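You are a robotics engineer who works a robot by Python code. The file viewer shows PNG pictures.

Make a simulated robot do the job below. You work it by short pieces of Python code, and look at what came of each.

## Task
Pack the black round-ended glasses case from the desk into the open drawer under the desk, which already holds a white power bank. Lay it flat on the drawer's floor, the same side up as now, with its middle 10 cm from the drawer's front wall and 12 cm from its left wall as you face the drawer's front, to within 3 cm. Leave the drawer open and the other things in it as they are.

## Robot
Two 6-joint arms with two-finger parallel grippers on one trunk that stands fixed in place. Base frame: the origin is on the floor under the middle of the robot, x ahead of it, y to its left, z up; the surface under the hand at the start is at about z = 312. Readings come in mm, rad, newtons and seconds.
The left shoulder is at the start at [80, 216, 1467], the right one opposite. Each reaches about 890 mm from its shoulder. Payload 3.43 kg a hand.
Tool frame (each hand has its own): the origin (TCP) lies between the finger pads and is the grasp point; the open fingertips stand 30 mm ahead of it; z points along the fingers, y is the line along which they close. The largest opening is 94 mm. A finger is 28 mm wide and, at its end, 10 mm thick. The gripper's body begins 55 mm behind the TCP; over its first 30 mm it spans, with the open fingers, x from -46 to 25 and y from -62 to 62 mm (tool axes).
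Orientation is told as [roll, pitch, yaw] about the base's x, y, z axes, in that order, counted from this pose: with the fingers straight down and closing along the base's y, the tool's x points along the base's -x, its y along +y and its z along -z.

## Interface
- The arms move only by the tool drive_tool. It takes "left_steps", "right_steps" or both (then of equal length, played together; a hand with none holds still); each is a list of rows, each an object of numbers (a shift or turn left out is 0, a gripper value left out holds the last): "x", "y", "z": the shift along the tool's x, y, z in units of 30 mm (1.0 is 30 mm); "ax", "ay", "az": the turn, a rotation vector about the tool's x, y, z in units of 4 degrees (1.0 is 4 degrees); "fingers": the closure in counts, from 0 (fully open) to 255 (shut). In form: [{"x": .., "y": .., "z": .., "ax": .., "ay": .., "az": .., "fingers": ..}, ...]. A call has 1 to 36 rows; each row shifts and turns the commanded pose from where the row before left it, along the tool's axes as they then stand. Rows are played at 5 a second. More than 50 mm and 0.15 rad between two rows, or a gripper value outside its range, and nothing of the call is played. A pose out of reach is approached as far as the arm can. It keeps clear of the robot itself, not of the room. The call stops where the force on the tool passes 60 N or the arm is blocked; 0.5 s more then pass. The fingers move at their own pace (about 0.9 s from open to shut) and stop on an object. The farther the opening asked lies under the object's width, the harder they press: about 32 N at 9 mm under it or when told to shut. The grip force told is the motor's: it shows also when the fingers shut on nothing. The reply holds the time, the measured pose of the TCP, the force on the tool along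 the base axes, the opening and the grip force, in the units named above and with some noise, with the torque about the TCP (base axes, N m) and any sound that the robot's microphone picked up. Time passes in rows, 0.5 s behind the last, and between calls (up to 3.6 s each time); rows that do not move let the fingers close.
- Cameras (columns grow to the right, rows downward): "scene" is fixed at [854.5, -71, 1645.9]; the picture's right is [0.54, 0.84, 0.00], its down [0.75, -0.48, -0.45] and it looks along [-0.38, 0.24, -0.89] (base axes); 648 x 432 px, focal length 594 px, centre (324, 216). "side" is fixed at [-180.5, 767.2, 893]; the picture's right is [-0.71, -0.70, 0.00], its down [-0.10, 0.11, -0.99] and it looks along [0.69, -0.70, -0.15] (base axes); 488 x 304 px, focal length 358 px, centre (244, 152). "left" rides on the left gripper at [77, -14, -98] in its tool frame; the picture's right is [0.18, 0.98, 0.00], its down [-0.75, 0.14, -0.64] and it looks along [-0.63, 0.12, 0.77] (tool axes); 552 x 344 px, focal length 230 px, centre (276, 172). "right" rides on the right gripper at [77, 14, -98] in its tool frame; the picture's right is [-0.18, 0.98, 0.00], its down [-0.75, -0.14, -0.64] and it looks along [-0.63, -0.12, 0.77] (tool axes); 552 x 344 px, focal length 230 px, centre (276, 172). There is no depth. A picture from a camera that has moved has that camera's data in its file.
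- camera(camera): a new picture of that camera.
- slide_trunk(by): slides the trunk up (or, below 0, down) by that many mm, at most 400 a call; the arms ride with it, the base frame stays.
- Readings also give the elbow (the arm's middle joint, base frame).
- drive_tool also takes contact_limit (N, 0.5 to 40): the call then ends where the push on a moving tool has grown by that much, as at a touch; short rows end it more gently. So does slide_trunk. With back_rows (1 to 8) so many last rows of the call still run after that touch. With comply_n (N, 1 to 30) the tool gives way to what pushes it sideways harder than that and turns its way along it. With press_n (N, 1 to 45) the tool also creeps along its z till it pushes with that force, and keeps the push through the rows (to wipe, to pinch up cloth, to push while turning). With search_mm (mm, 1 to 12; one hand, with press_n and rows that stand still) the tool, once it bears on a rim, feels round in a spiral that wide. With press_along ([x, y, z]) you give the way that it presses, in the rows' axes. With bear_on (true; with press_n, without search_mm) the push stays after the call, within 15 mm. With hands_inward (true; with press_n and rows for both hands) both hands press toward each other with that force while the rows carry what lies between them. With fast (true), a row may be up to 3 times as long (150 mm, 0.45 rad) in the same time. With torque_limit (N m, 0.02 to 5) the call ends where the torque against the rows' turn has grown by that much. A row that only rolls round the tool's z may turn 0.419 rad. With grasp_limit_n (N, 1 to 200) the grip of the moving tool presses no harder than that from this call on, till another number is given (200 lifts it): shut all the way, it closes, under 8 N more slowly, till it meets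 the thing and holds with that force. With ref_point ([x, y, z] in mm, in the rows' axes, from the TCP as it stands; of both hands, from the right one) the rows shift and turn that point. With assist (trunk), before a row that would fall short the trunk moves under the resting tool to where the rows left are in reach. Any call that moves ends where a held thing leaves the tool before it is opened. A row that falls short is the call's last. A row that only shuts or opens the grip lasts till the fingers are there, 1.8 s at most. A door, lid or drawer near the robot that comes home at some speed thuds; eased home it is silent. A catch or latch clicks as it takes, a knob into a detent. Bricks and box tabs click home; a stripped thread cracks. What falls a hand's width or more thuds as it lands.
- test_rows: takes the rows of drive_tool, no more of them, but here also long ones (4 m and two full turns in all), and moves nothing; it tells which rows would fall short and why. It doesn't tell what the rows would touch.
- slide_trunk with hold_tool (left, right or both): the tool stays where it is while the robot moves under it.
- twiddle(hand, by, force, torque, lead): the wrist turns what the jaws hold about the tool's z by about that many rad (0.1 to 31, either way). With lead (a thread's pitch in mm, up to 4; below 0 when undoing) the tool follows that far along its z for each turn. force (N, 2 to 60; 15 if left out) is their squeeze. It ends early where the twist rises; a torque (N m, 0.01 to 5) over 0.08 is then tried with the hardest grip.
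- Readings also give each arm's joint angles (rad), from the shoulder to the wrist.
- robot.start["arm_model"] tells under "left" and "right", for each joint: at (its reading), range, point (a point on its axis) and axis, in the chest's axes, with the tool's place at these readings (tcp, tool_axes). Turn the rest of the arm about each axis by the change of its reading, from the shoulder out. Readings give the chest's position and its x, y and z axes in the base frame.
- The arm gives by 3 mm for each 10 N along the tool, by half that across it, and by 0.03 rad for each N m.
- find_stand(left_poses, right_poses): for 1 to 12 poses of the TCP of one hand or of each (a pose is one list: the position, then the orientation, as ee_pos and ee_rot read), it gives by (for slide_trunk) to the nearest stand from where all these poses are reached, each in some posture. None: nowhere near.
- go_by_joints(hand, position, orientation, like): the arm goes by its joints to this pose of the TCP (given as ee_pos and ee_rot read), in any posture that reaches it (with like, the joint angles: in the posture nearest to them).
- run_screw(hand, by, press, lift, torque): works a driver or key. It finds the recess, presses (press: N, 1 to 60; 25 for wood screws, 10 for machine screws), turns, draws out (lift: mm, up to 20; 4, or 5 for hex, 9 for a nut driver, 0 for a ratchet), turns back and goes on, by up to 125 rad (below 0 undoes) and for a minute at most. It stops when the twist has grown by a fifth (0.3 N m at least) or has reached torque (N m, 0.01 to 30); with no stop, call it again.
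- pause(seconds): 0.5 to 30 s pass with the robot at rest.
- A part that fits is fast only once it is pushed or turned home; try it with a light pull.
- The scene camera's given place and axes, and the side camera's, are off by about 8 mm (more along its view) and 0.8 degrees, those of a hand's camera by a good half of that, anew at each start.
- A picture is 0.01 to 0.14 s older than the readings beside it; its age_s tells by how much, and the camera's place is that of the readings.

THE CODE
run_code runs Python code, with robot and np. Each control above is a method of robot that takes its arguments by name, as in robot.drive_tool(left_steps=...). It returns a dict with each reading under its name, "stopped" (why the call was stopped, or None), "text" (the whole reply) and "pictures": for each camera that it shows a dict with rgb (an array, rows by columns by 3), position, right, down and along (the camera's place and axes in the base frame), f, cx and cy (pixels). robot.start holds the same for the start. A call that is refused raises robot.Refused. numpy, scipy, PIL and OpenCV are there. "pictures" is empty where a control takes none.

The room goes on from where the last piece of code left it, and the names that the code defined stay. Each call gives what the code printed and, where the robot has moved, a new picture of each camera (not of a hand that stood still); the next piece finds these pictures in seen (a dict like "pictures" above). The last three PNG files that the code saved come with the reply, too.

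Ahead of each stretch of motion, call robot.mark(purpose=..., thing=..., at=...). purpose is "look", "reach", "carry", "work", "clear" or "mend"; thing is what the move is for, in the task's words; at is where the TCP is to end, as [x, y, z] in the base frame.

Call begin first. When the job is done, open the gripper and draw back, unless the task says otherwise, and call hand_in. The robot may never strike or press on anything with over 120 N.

Request:
begin()

```text
The code runs in /workdir/runs/start0.
time: 0.0
left_ee_pos: [501.7, 374.1, 1030.6]
left_ee_rot: [0.001, -0.001, 0.001]
left_force: [0.1, 0.1, 0.0]
left_moment: [-0.01, 0.01, -0.02]
left_gripper_width: 93.9
left_grip_force: 0.0
left_joint angles: [0.36, 0.312, 0.0, 1.7, 0.0, -2.011, -0.36]
left_elbow: [219.1, 266.4, 1133.2]
right_ee_pos: [505.6, -122.9, 978.4]
right_ee_rot: [0.001, -0.001, 0.001]
right_force: [0.5, 0.1, -0.3]
right_moment: [-0.03, 0.02, 0.01]
right_gripper_width: 93.9
right_grip_force: 0.1
right_joint angles: [-0.215, 0.239, 0.0, 1.637, 0.0, -1.876, 0.215]
right_elbow: [197.5, -191.0, 1123.3]
trunk travel left (down, up): [-798.0, 42.0]
chest position: [-1.0, 0.7, 1466.2]
chest axes: [[1.0, -0.0002, -0.0002], [0.0002, 1.0, -0.0001], [0.0002, 0.0001, 1.0]]
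at 0 s; pictures: scene, right, left, side
```

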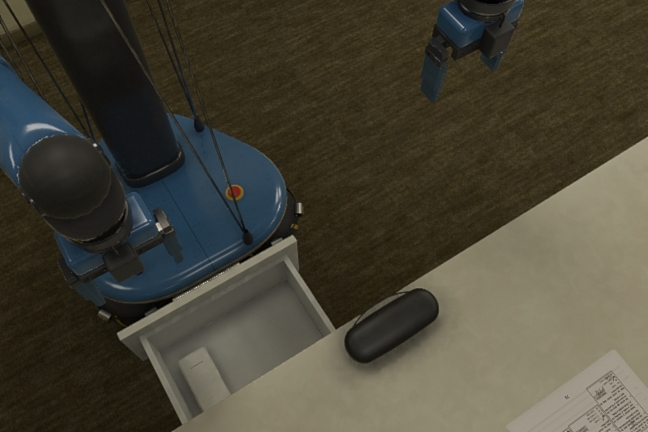

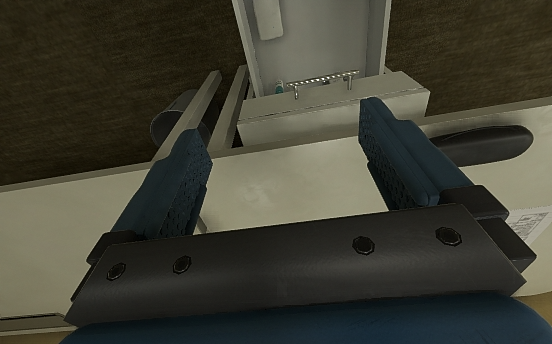

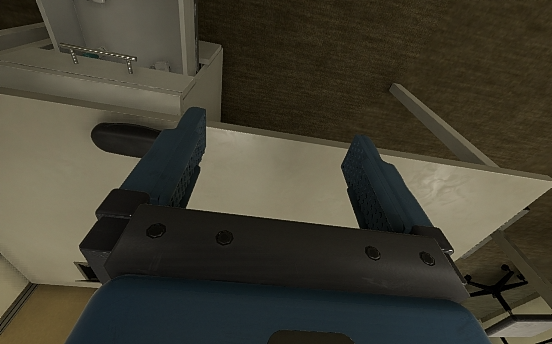

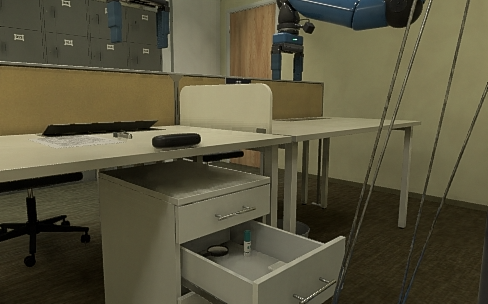

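```python
from PIL import Image
import json
st=robot.start
print(st.keys())
for k,v in st['pictures'].items():
    print(k,{a:(np.round(b,4).tolist() if a!='rgb' else b.shape) for a,b in v.items()})
print(st['arm_model'])
def save(p,name,box=None,s=3,gain=1.0):
    im=Image.fromarray(np.clip(p['rgb'].astype(float)*gain,0,255).astype(np.uint8))
    if box: im=im.crop(box)
    im=im.resize((int(im.width*s),int(im.height*s)),Image.BICUBIC)
    im.save(name)
P0=st['pictures']
save(P0['scene'],'a.png',(100,210,460,432),4,1.5)
save(P0['side'],'b.png',(120,110,380,304),5,1.5)
save(P0['right'],'c.png',(200,0,552,200),4,1.5)
```

```text
dict_keys(['stopped', 'text', 'time', 'left_ee_pos', 'left_ee_rot', 'left_force', 'left_moment', 'left_gripper_width', 'left_grip_force', 'left_joint angles', 'left_elbow', 'right_ee_pos', 'right_ee_rot', 'right_force', 'right_moment', 'right_gripper_width', 'right_grip_force', 'right_joint angles', 'right_elbow', 'trunk travel left (down, up)', 'chest position', 'chest axes', 'pictures', 'arm_model'])
scene {'position': [854.5, -71.0, 1645.9], 'right': [0.5399, 0.8417, 0.0], 'down': [0.7526, -0.4827, -0.4478], 'along': [-0.3769, 0.2418, -0.8941], 'f': 593.5, 'cx': 324.0, 'cy': 216.0, 'age_s': 0.114, 'rgb': (432, 648, 3)}
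right {'position': [429.5, -106.6, 1076.9], 'right': [0.1858, 0.9826, -0.0007], 'down': [0.7533, -0.142, 0.6422], 'along': [0.6309, -0.1199, -0.7666], 'f': 230.5, 'cx': 276.0, 'cy': 172.0, 'age_s': 0.023, 'rgb': (344, 552, 3)}
left {'position': [425.3, 360.2, 1127.9], 'right': [-0.1849, 0.9828, 0.0003], 'down': [0.7534, 0.1416, 0.6422], 'along': [0.6311, 0.119, -0.7665], 'f': 230.5, 'cx': 276.0, 'cy': 172.0, 'age_s': 0.035, 'rgb': (344, 552, 3)}
side {'position': [-180.5, 767.2, 893.0], 'right': [-0.7115, -0.7027, 0.0], 'down': [-0.1045, 0.1058, -0.9889], 'along': [0.6949, -0.7036, -0.1487], 'f': 357.7, 'cx': 244.0, 'cy': 152.0, 'age_s': 0.08, 'rgb': (304, 488, 3)}
{'left': {'at': [0.35971, 0.31311, 0.0, 1.69925, 0.0, -2.0101, -0.35989], 'range': [[-1.8675, 1.8675], [-1.15192, 2.16421], [0.0, 0.0], [0.03491, 2.56563], [-2.86234, 2.86234], [-2.00713, 2.00713], [-3.00197, 3.00197]], 'point': [[79.6, 215.5, 102.1], [79.7, 215.6, 0.2], [111.0, 227.3, -103.2], [217.2, 267.2, -333.1], [318.0, 305.1, -323.2], [500.7, 373.9, -230.8], [500.8, 373.9, -300.8]], 'axis': [[-0.0002, -0.0001, 1.0], [0.352, -0.936, 0.0], [0.0, 0.0, 0.0], [0.352, -0.936, 0.0], [-0.8462, -0.3182, -0.4275], [0.352, -0.936, 0.0], [-0.0023, -0.0009, 1.0]], 'slides': [False, False, False, False, False, False, False], 'tcp': [501.2, 374.0, -435.8], 'tool_axes': [[-1.0, 0.0002, -0.0023], [0.0002, 1.0, 0.0009], [0.0023, 0.0009, -1.0]]}, 'right': {'at': [-0.21502, 0.23981, 0.0, 1.63712, 0.0, -1.87675, 0.21537], 'range': [[-1.8675, 1.8675], [-1.15192, 2.16421], [0.0, 0.0], [0.03491, 2.56563], [-2.86234, 2.86234], [-2.00713, 2.00713], [-3.00197, 3.00197]], 'point': [[79.6, -215.7, 102.1], [79.7, -215.7, 0.2], [104.9, -210.2, -105.4], [199.0, -189.6, -343.0], [304.5, -166.6, -347.6], [505.7, -122.7, -282.5], [505.7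, -122.6, -352.5]], 'axis': [[0.0002, 0.0001, -1.0], [0.2134, -0.977, 0.0], [0.0, 0.0, 0.0], [0.2134, -0.977, 0.0], [0.9314, 0.2034, 0.3018], [0.2134, -0.977, 0.0], [0.0005, 0.0002, -1.0]], 'slides': [False, False, False, False, False, False, False], 'tcp': [505.8, -122.6, -487.5], 'tool_axes': [[-1.0, 0.0003, -0.0005], [0.0003, 1.0, 0.0002], [0.0005, 0.0002, -1.0]]}}
at 0 s; pictures: a.png, b.png, c.png
```

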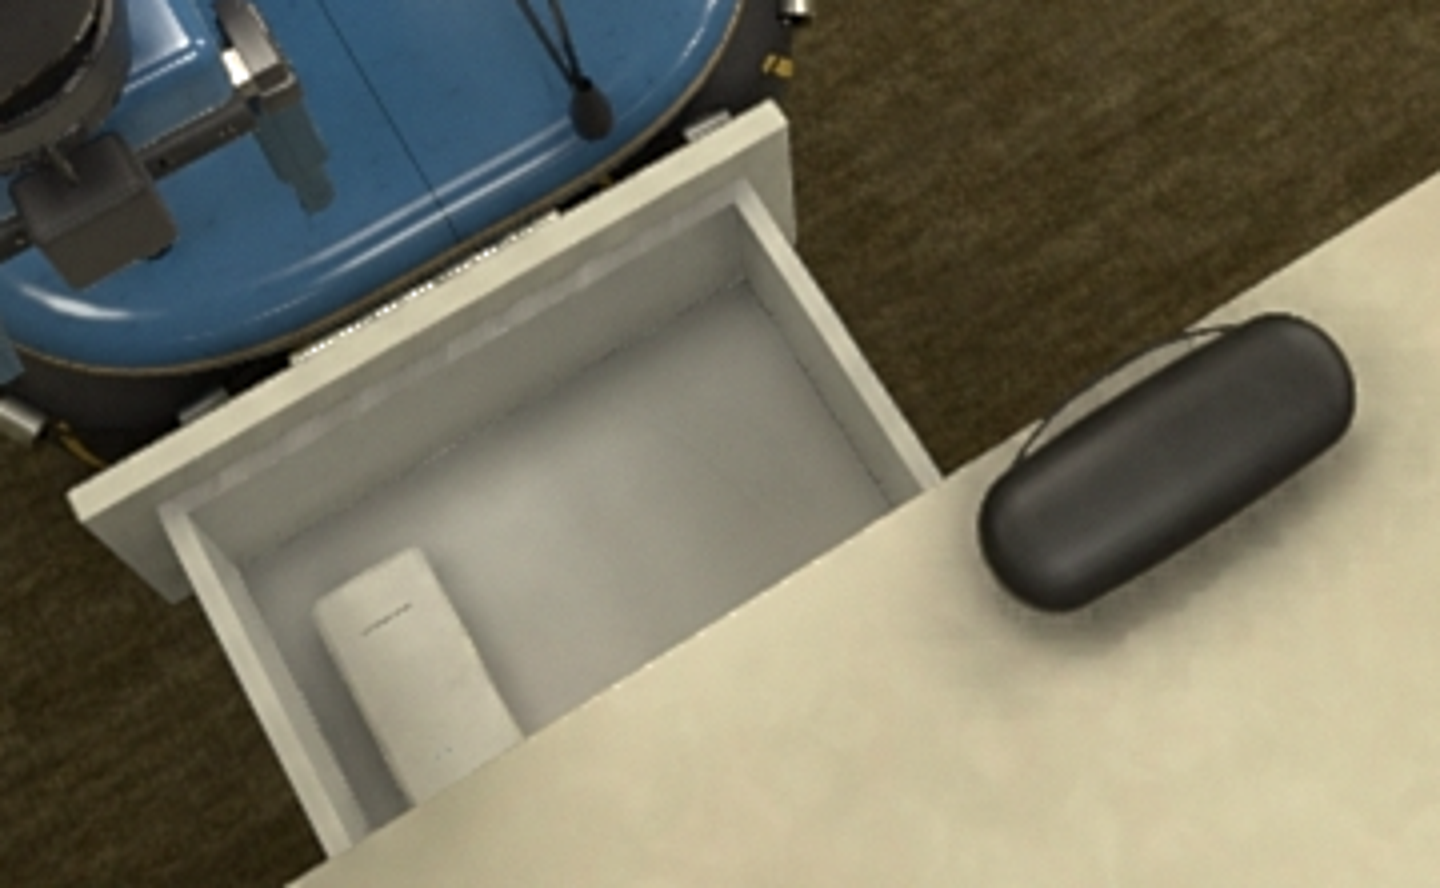

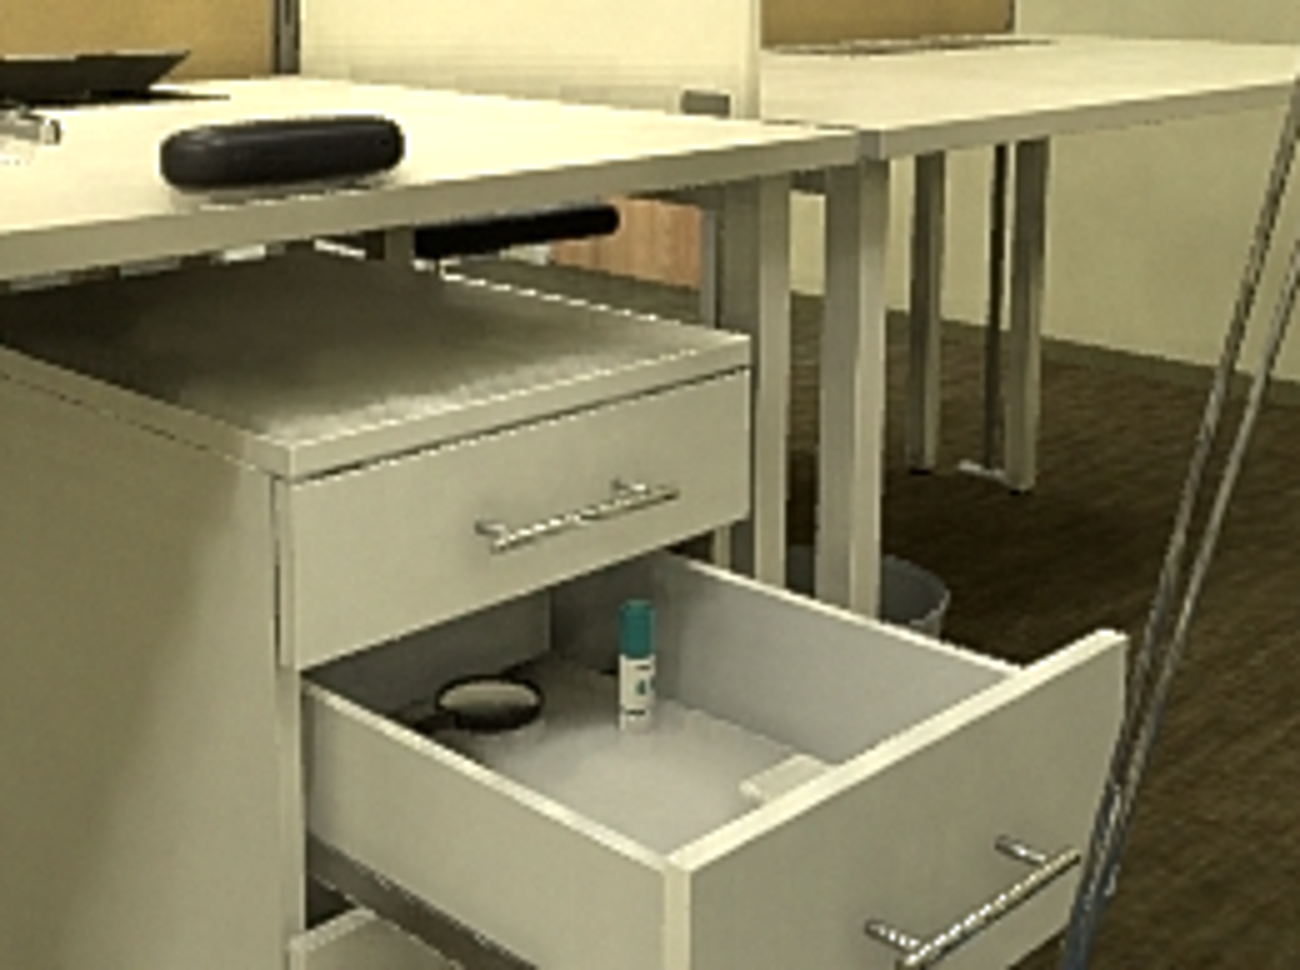

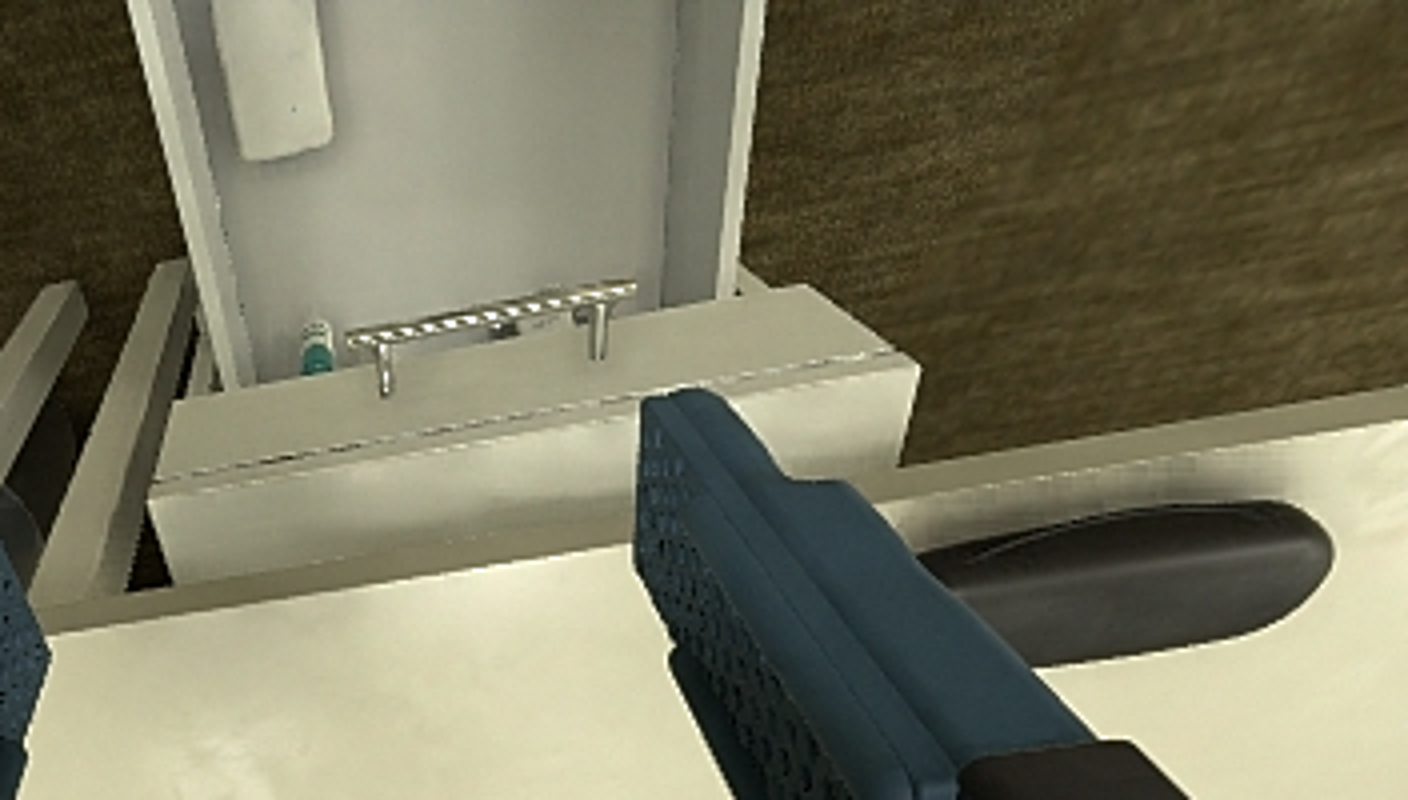

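```python
def avg(cam,n=5):
    ps=[robot.camera(camera=cam)['pictures'][cam] for _ in range(n)]
    p=dict(ps[-1]); p['rgb']=np.mean([q['rgb'].astype(float) for q in ps],0)
    for k in ['position','right','down','along']:
        p[k]=np.mean([q[k] for q in ps],0)
    return p
A={c:avg(c) for c in ['scene','side','left','right']}
def ray(p,u,v):
    d=np.array(p['along'])+np.array(p['right'])*(u-p['cx'])/p['f']+np.array(p['down'])*(v-p['cy'])/p['f']
    return np.array(p['position'],float),d/np.linalg.norm(d)
def onz(p,u,v,z):
    o,d=ray(p,u,v); return o+d*(z-o[2])/d[2]
def proj(p,X):
    d=np.array(X,float)-np.array(p['position'])
    z=d@np.array(p['along'])
    return np.stack([p['cx']+p['f']*(d@np.array(p['right']))/z,p['cy']+p['f']*(d@np.array(p['down']))/z],-1)
def tri(obs):
    M=np.zeros((3,3));b=np.zeros(3)
    for p,u,v in obs:
        o,d=ray(p,u,v);Q=np.eye(3)-np.outer(d,d);M+=Q;b+=Q@o
    X=np.linalg.solve(M,b)
    return X,[np.round(proj(p,X)-[u,v],1) for p,u,v in obs]
save(A['scene'],'a.png',(330,270,460,380),9,1.8)
save(A['side'],'b.png',(140,120,215,160),16,1.8)
save(A['left'],'c.png',(0,0,260,180),5,1.6)
```

```text
at 0 s; pictures: a.png, b.png, c.png
```

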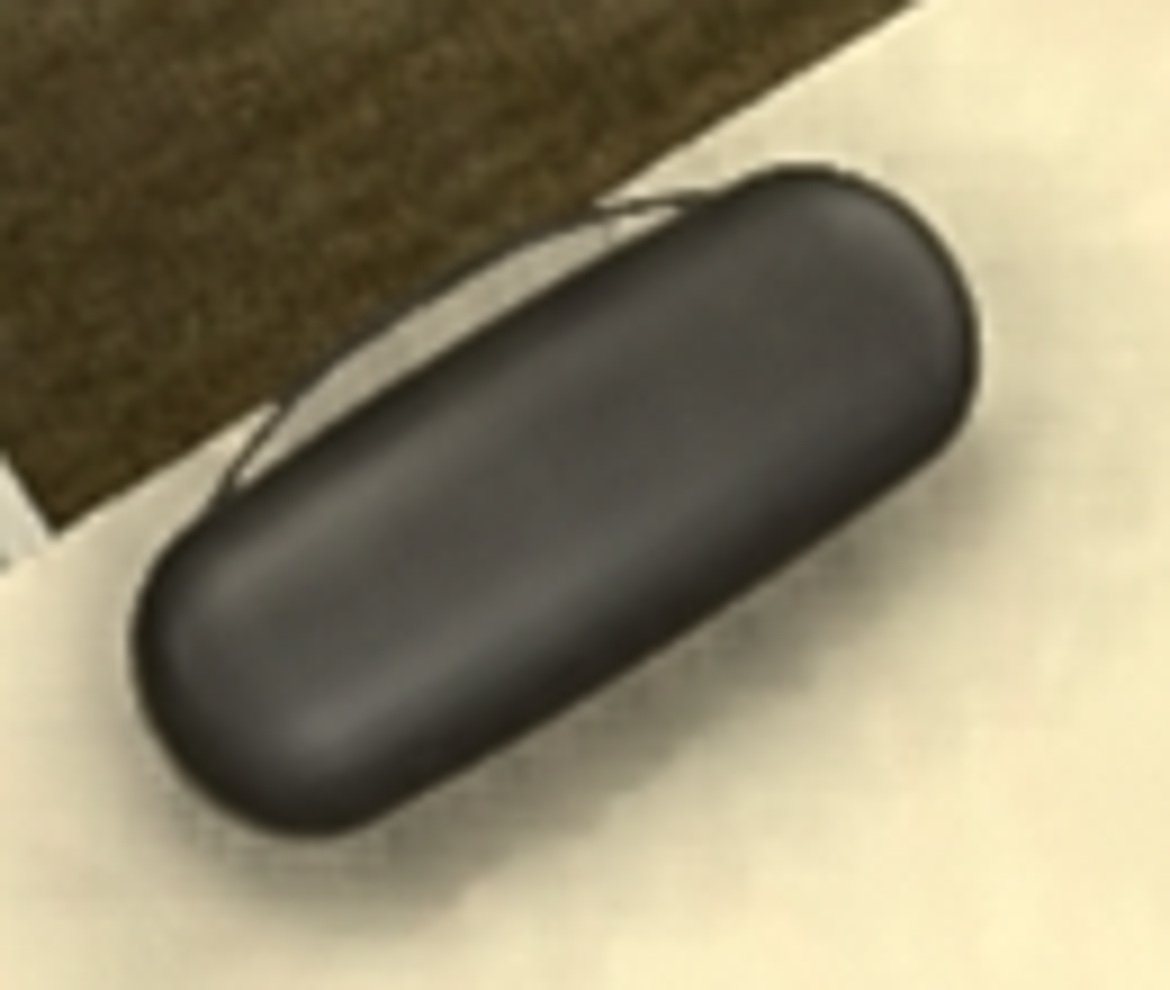

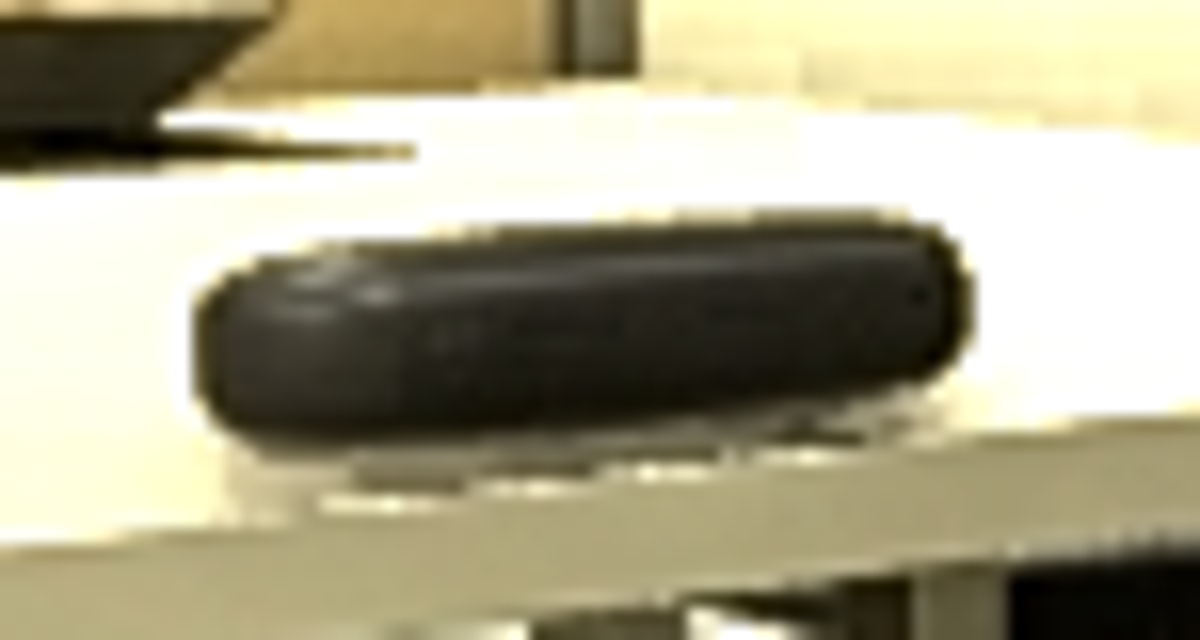

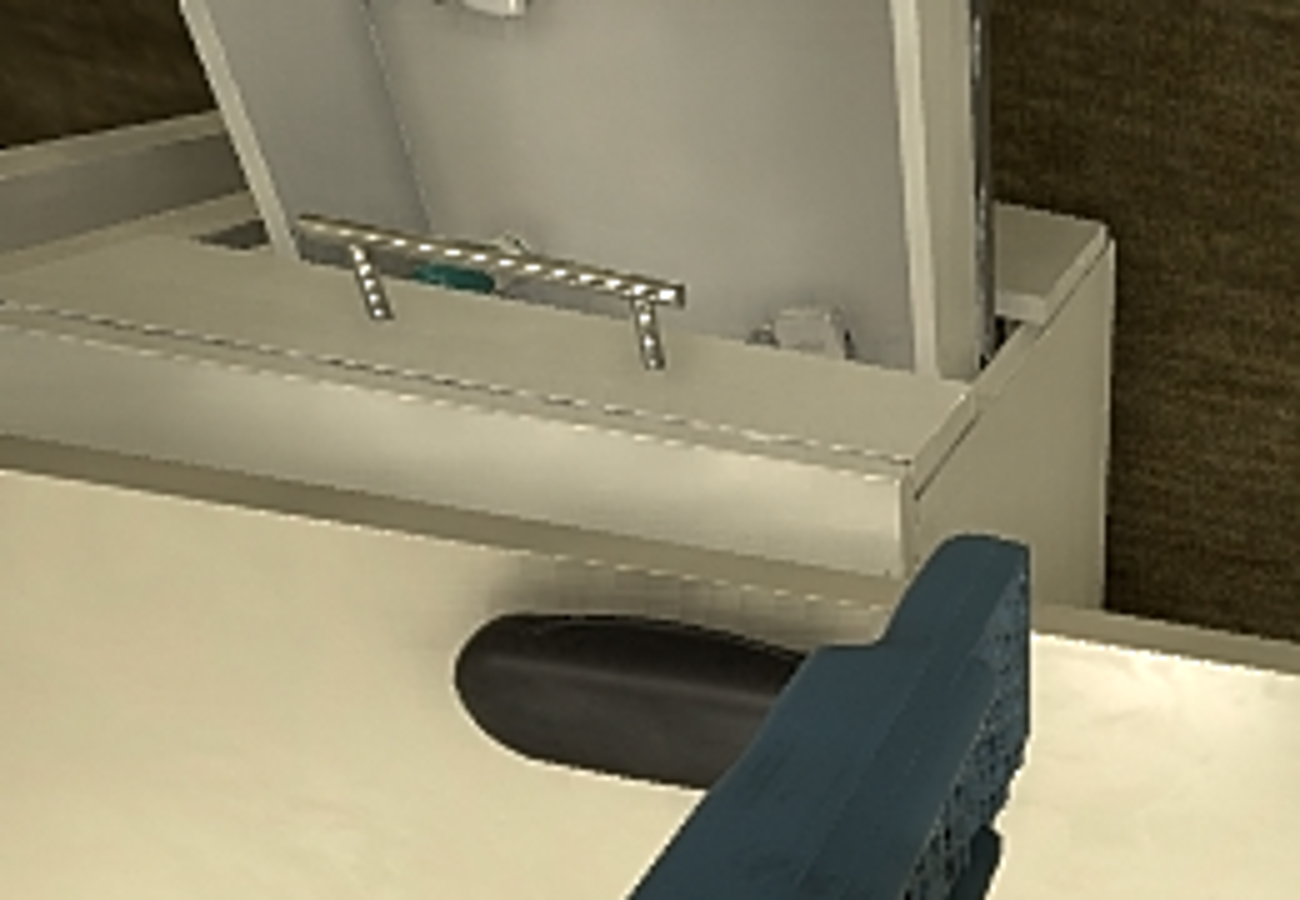

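```python
S,D,L,R=A['scene'],A['side'],A['left'],A['right']
sc=lambda u,v:('scene',100+u/4,210+v/4)
sd=lambda u,v:('side',120+u/5,110+v/5)
rt=lambda u,v:('right',200+u/4,v/4)
lf=lambda u,v:('left',u/5,v/5)
pts={
'fr_L_out':[sc(770,100),sd(692,870)],
'fr_L_in':[sc(786,120),sd(668,858)],
'fr_R_out':[sc(68,495),sd(1127,636)],
'fr_R_in':[sc(84,519),sd(1103,630)],
'cab_L':[sd(290,447),rt(920,365),lf(900,478)],
'cab_R':[sd(750,337),rt(148,497)],
'h_L':[sd(497,545),rt(636,288),lf(684,295)],
'h_R':[sd(678,491),rt(347,341),lf(298,224)],
'top_bl':[sd(297,668),rt(806,284),lf(972,383)],
'top_br':[sd(750,516),rt(174,402)],
}
for k,o in pts.items():
    X,r=tri([(A[c],u,v) for c,u,v in o]); print(k,np.round(X,1),r)
save(A['scene'],'a.png',(100,210,460,432),4,1.5)
save(A['side'],'b.png',(150,200,370,304),6,1.7)
save(A['right'],'c.png',None,2.5,1.5)
```

```text
fr_L_out [356.  170.  452.6] [array([1.5, 0.4]), array([ 1.4, -0.2])]
fr_L_in [371.2 170.9 453.2] [array([1.5, 0.3]), array([ 1.3, -0.2])]
fr_R_out [ 354.7 -246.6  452.7] [array([2.6, 1.1]), array([ 1.7, -0.6])]
fr_R_in [ 370.7 -244.7  452.8] [array([2.7, 1.1]), array([ 1.7, -0.6])]
cab_L [670.7 178.5 598.3] [array([0.6, 0.4]), array([0.6, 1.8]), array([ 0.2, -1. ])]
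cab_R [ 670.4 -240.6  597.5] [array([1.4, 0.3]), array([1.7, 1.5])]
h_L [632.6  52.9 517.1] [array([0.2, 0.2]), array([0.5, 1.9]), array([-0.3, -1.6])]
h_R [ 633.5 -118.   515.3] [array([ 0.7, -0.2]), array([0.4, 2.3]), array([ 0.9, -1.7])]
top_bl [671.  176.  461.2] [array([1.1, 0.3]), array([0.6, 2. ]), array([ 0.5, -0.9])]
top_br [ 670.8 -241.8  457.9] [array([1. , 0.2]), array([1.1, 1. ])]
at 0 s; pictures: a.png, b.png, c.png
```

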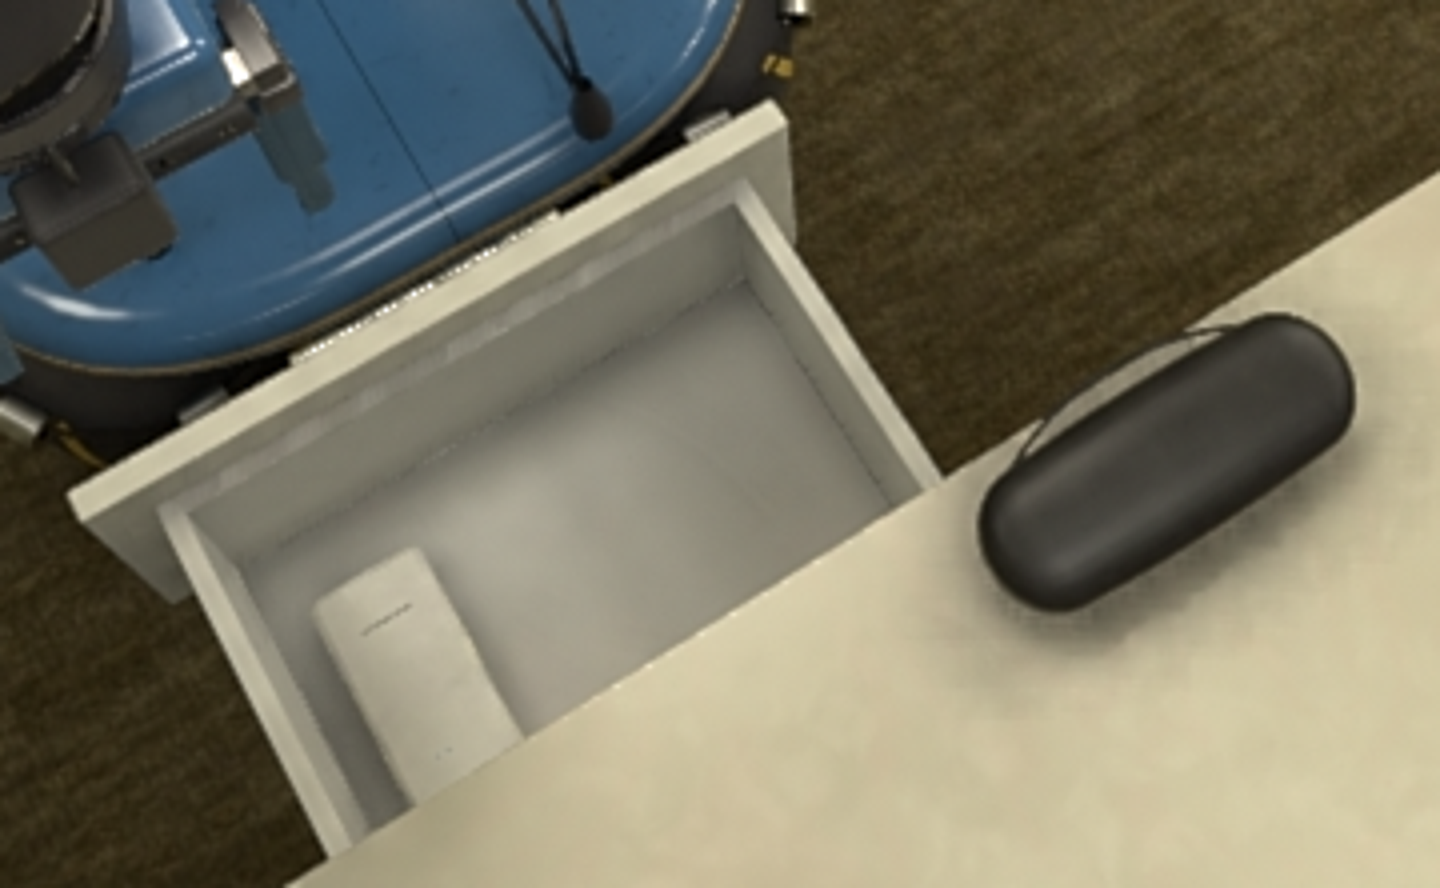

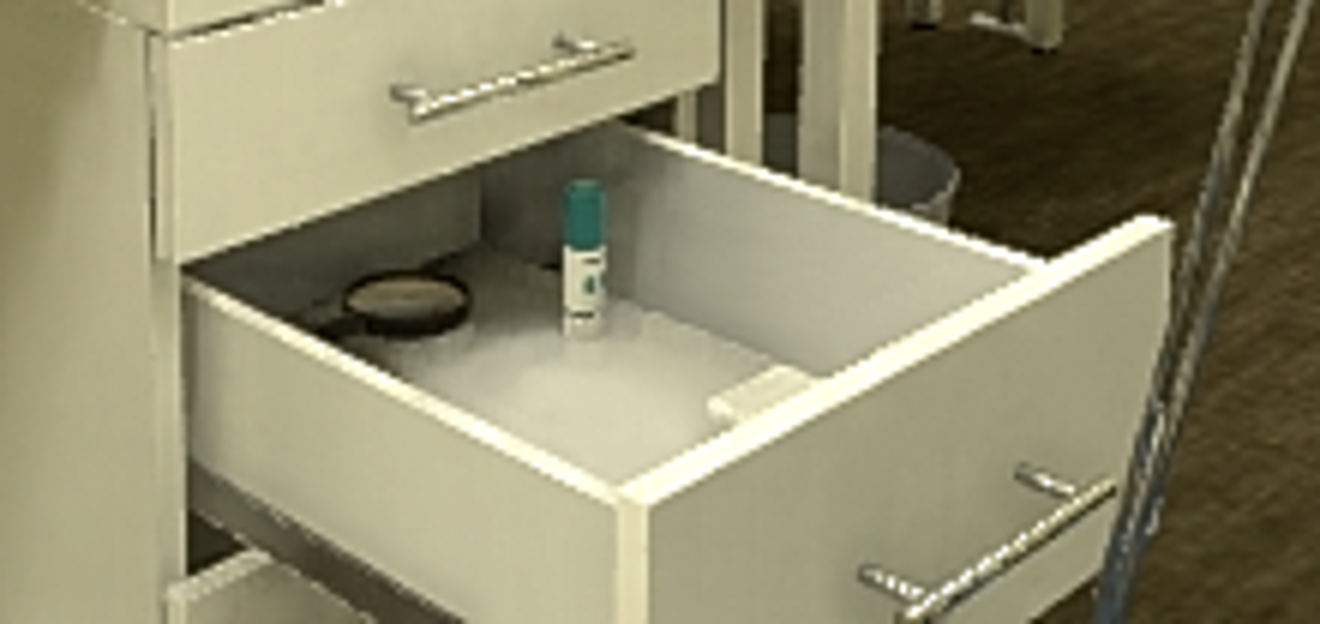

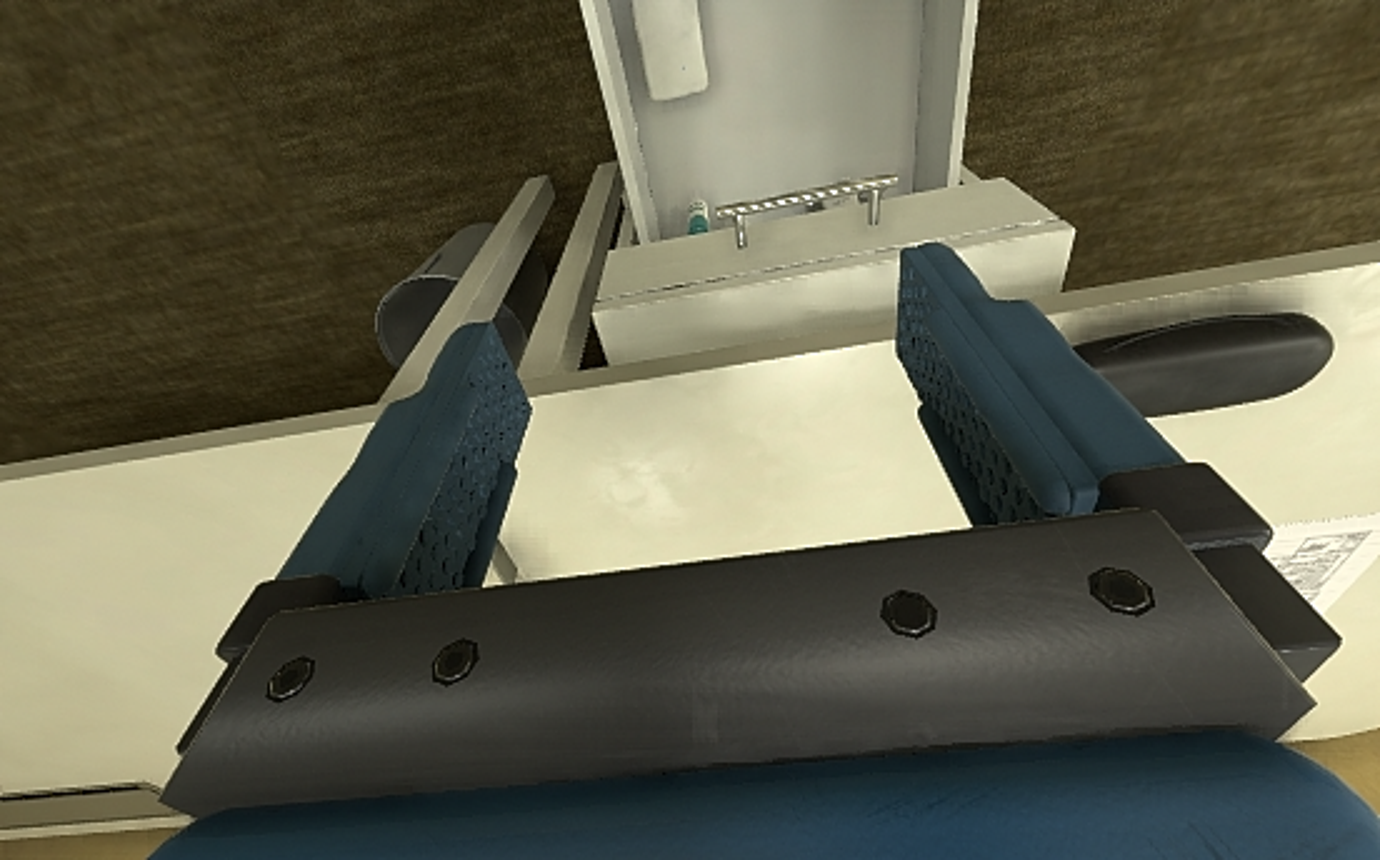

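```python
from PIL import ImageDraw
def over(p,name,box,s,gain,Xs=(),lines=()):
    im=Image.fromarray(np.clip(p['rgb'].astype(float)*gain,0,255).astype(np.uint8))
    if box is None: box=(0,0,im.width,im.height)
    im=im.crop(box); im=im.resize((int(im.width*s),int(im.height*s)),Image.BICUBIC)
    d=ImageDraw.Draw(im)
    for X in Xs:
        u,v=(proj(p,X)-box[:2])*s; d.ellipse([u-3,v-3,u+3,v+3],outline=(255,0,0))
    for ln in lines:
        q=(proj(p,np.array(ln))-box[:2])*s; d.line([tuple(a) for a in q],fill=(255,0,0))
    im.save(name)
def tips(c):
    return [np.array(c)+[dx,sy*dy,-30] for dx in(-14,14) for sy in(-1,1) for dy in (47,57)]
over(S,'a.png',(400,0,540,120),9,2,tips(st['left_ee_pos']))
over(D,'b.png',(90,0,330,100),6,1.6,tips(st['left_ee_pos'])+tips(st['right_ee_pos']))
over(S,'c.png',(40,190,220,330),7,2,tips(st['right_ee_pos']))
```

```text
at 0 s; pictures: a.png, b.png, c.png
```

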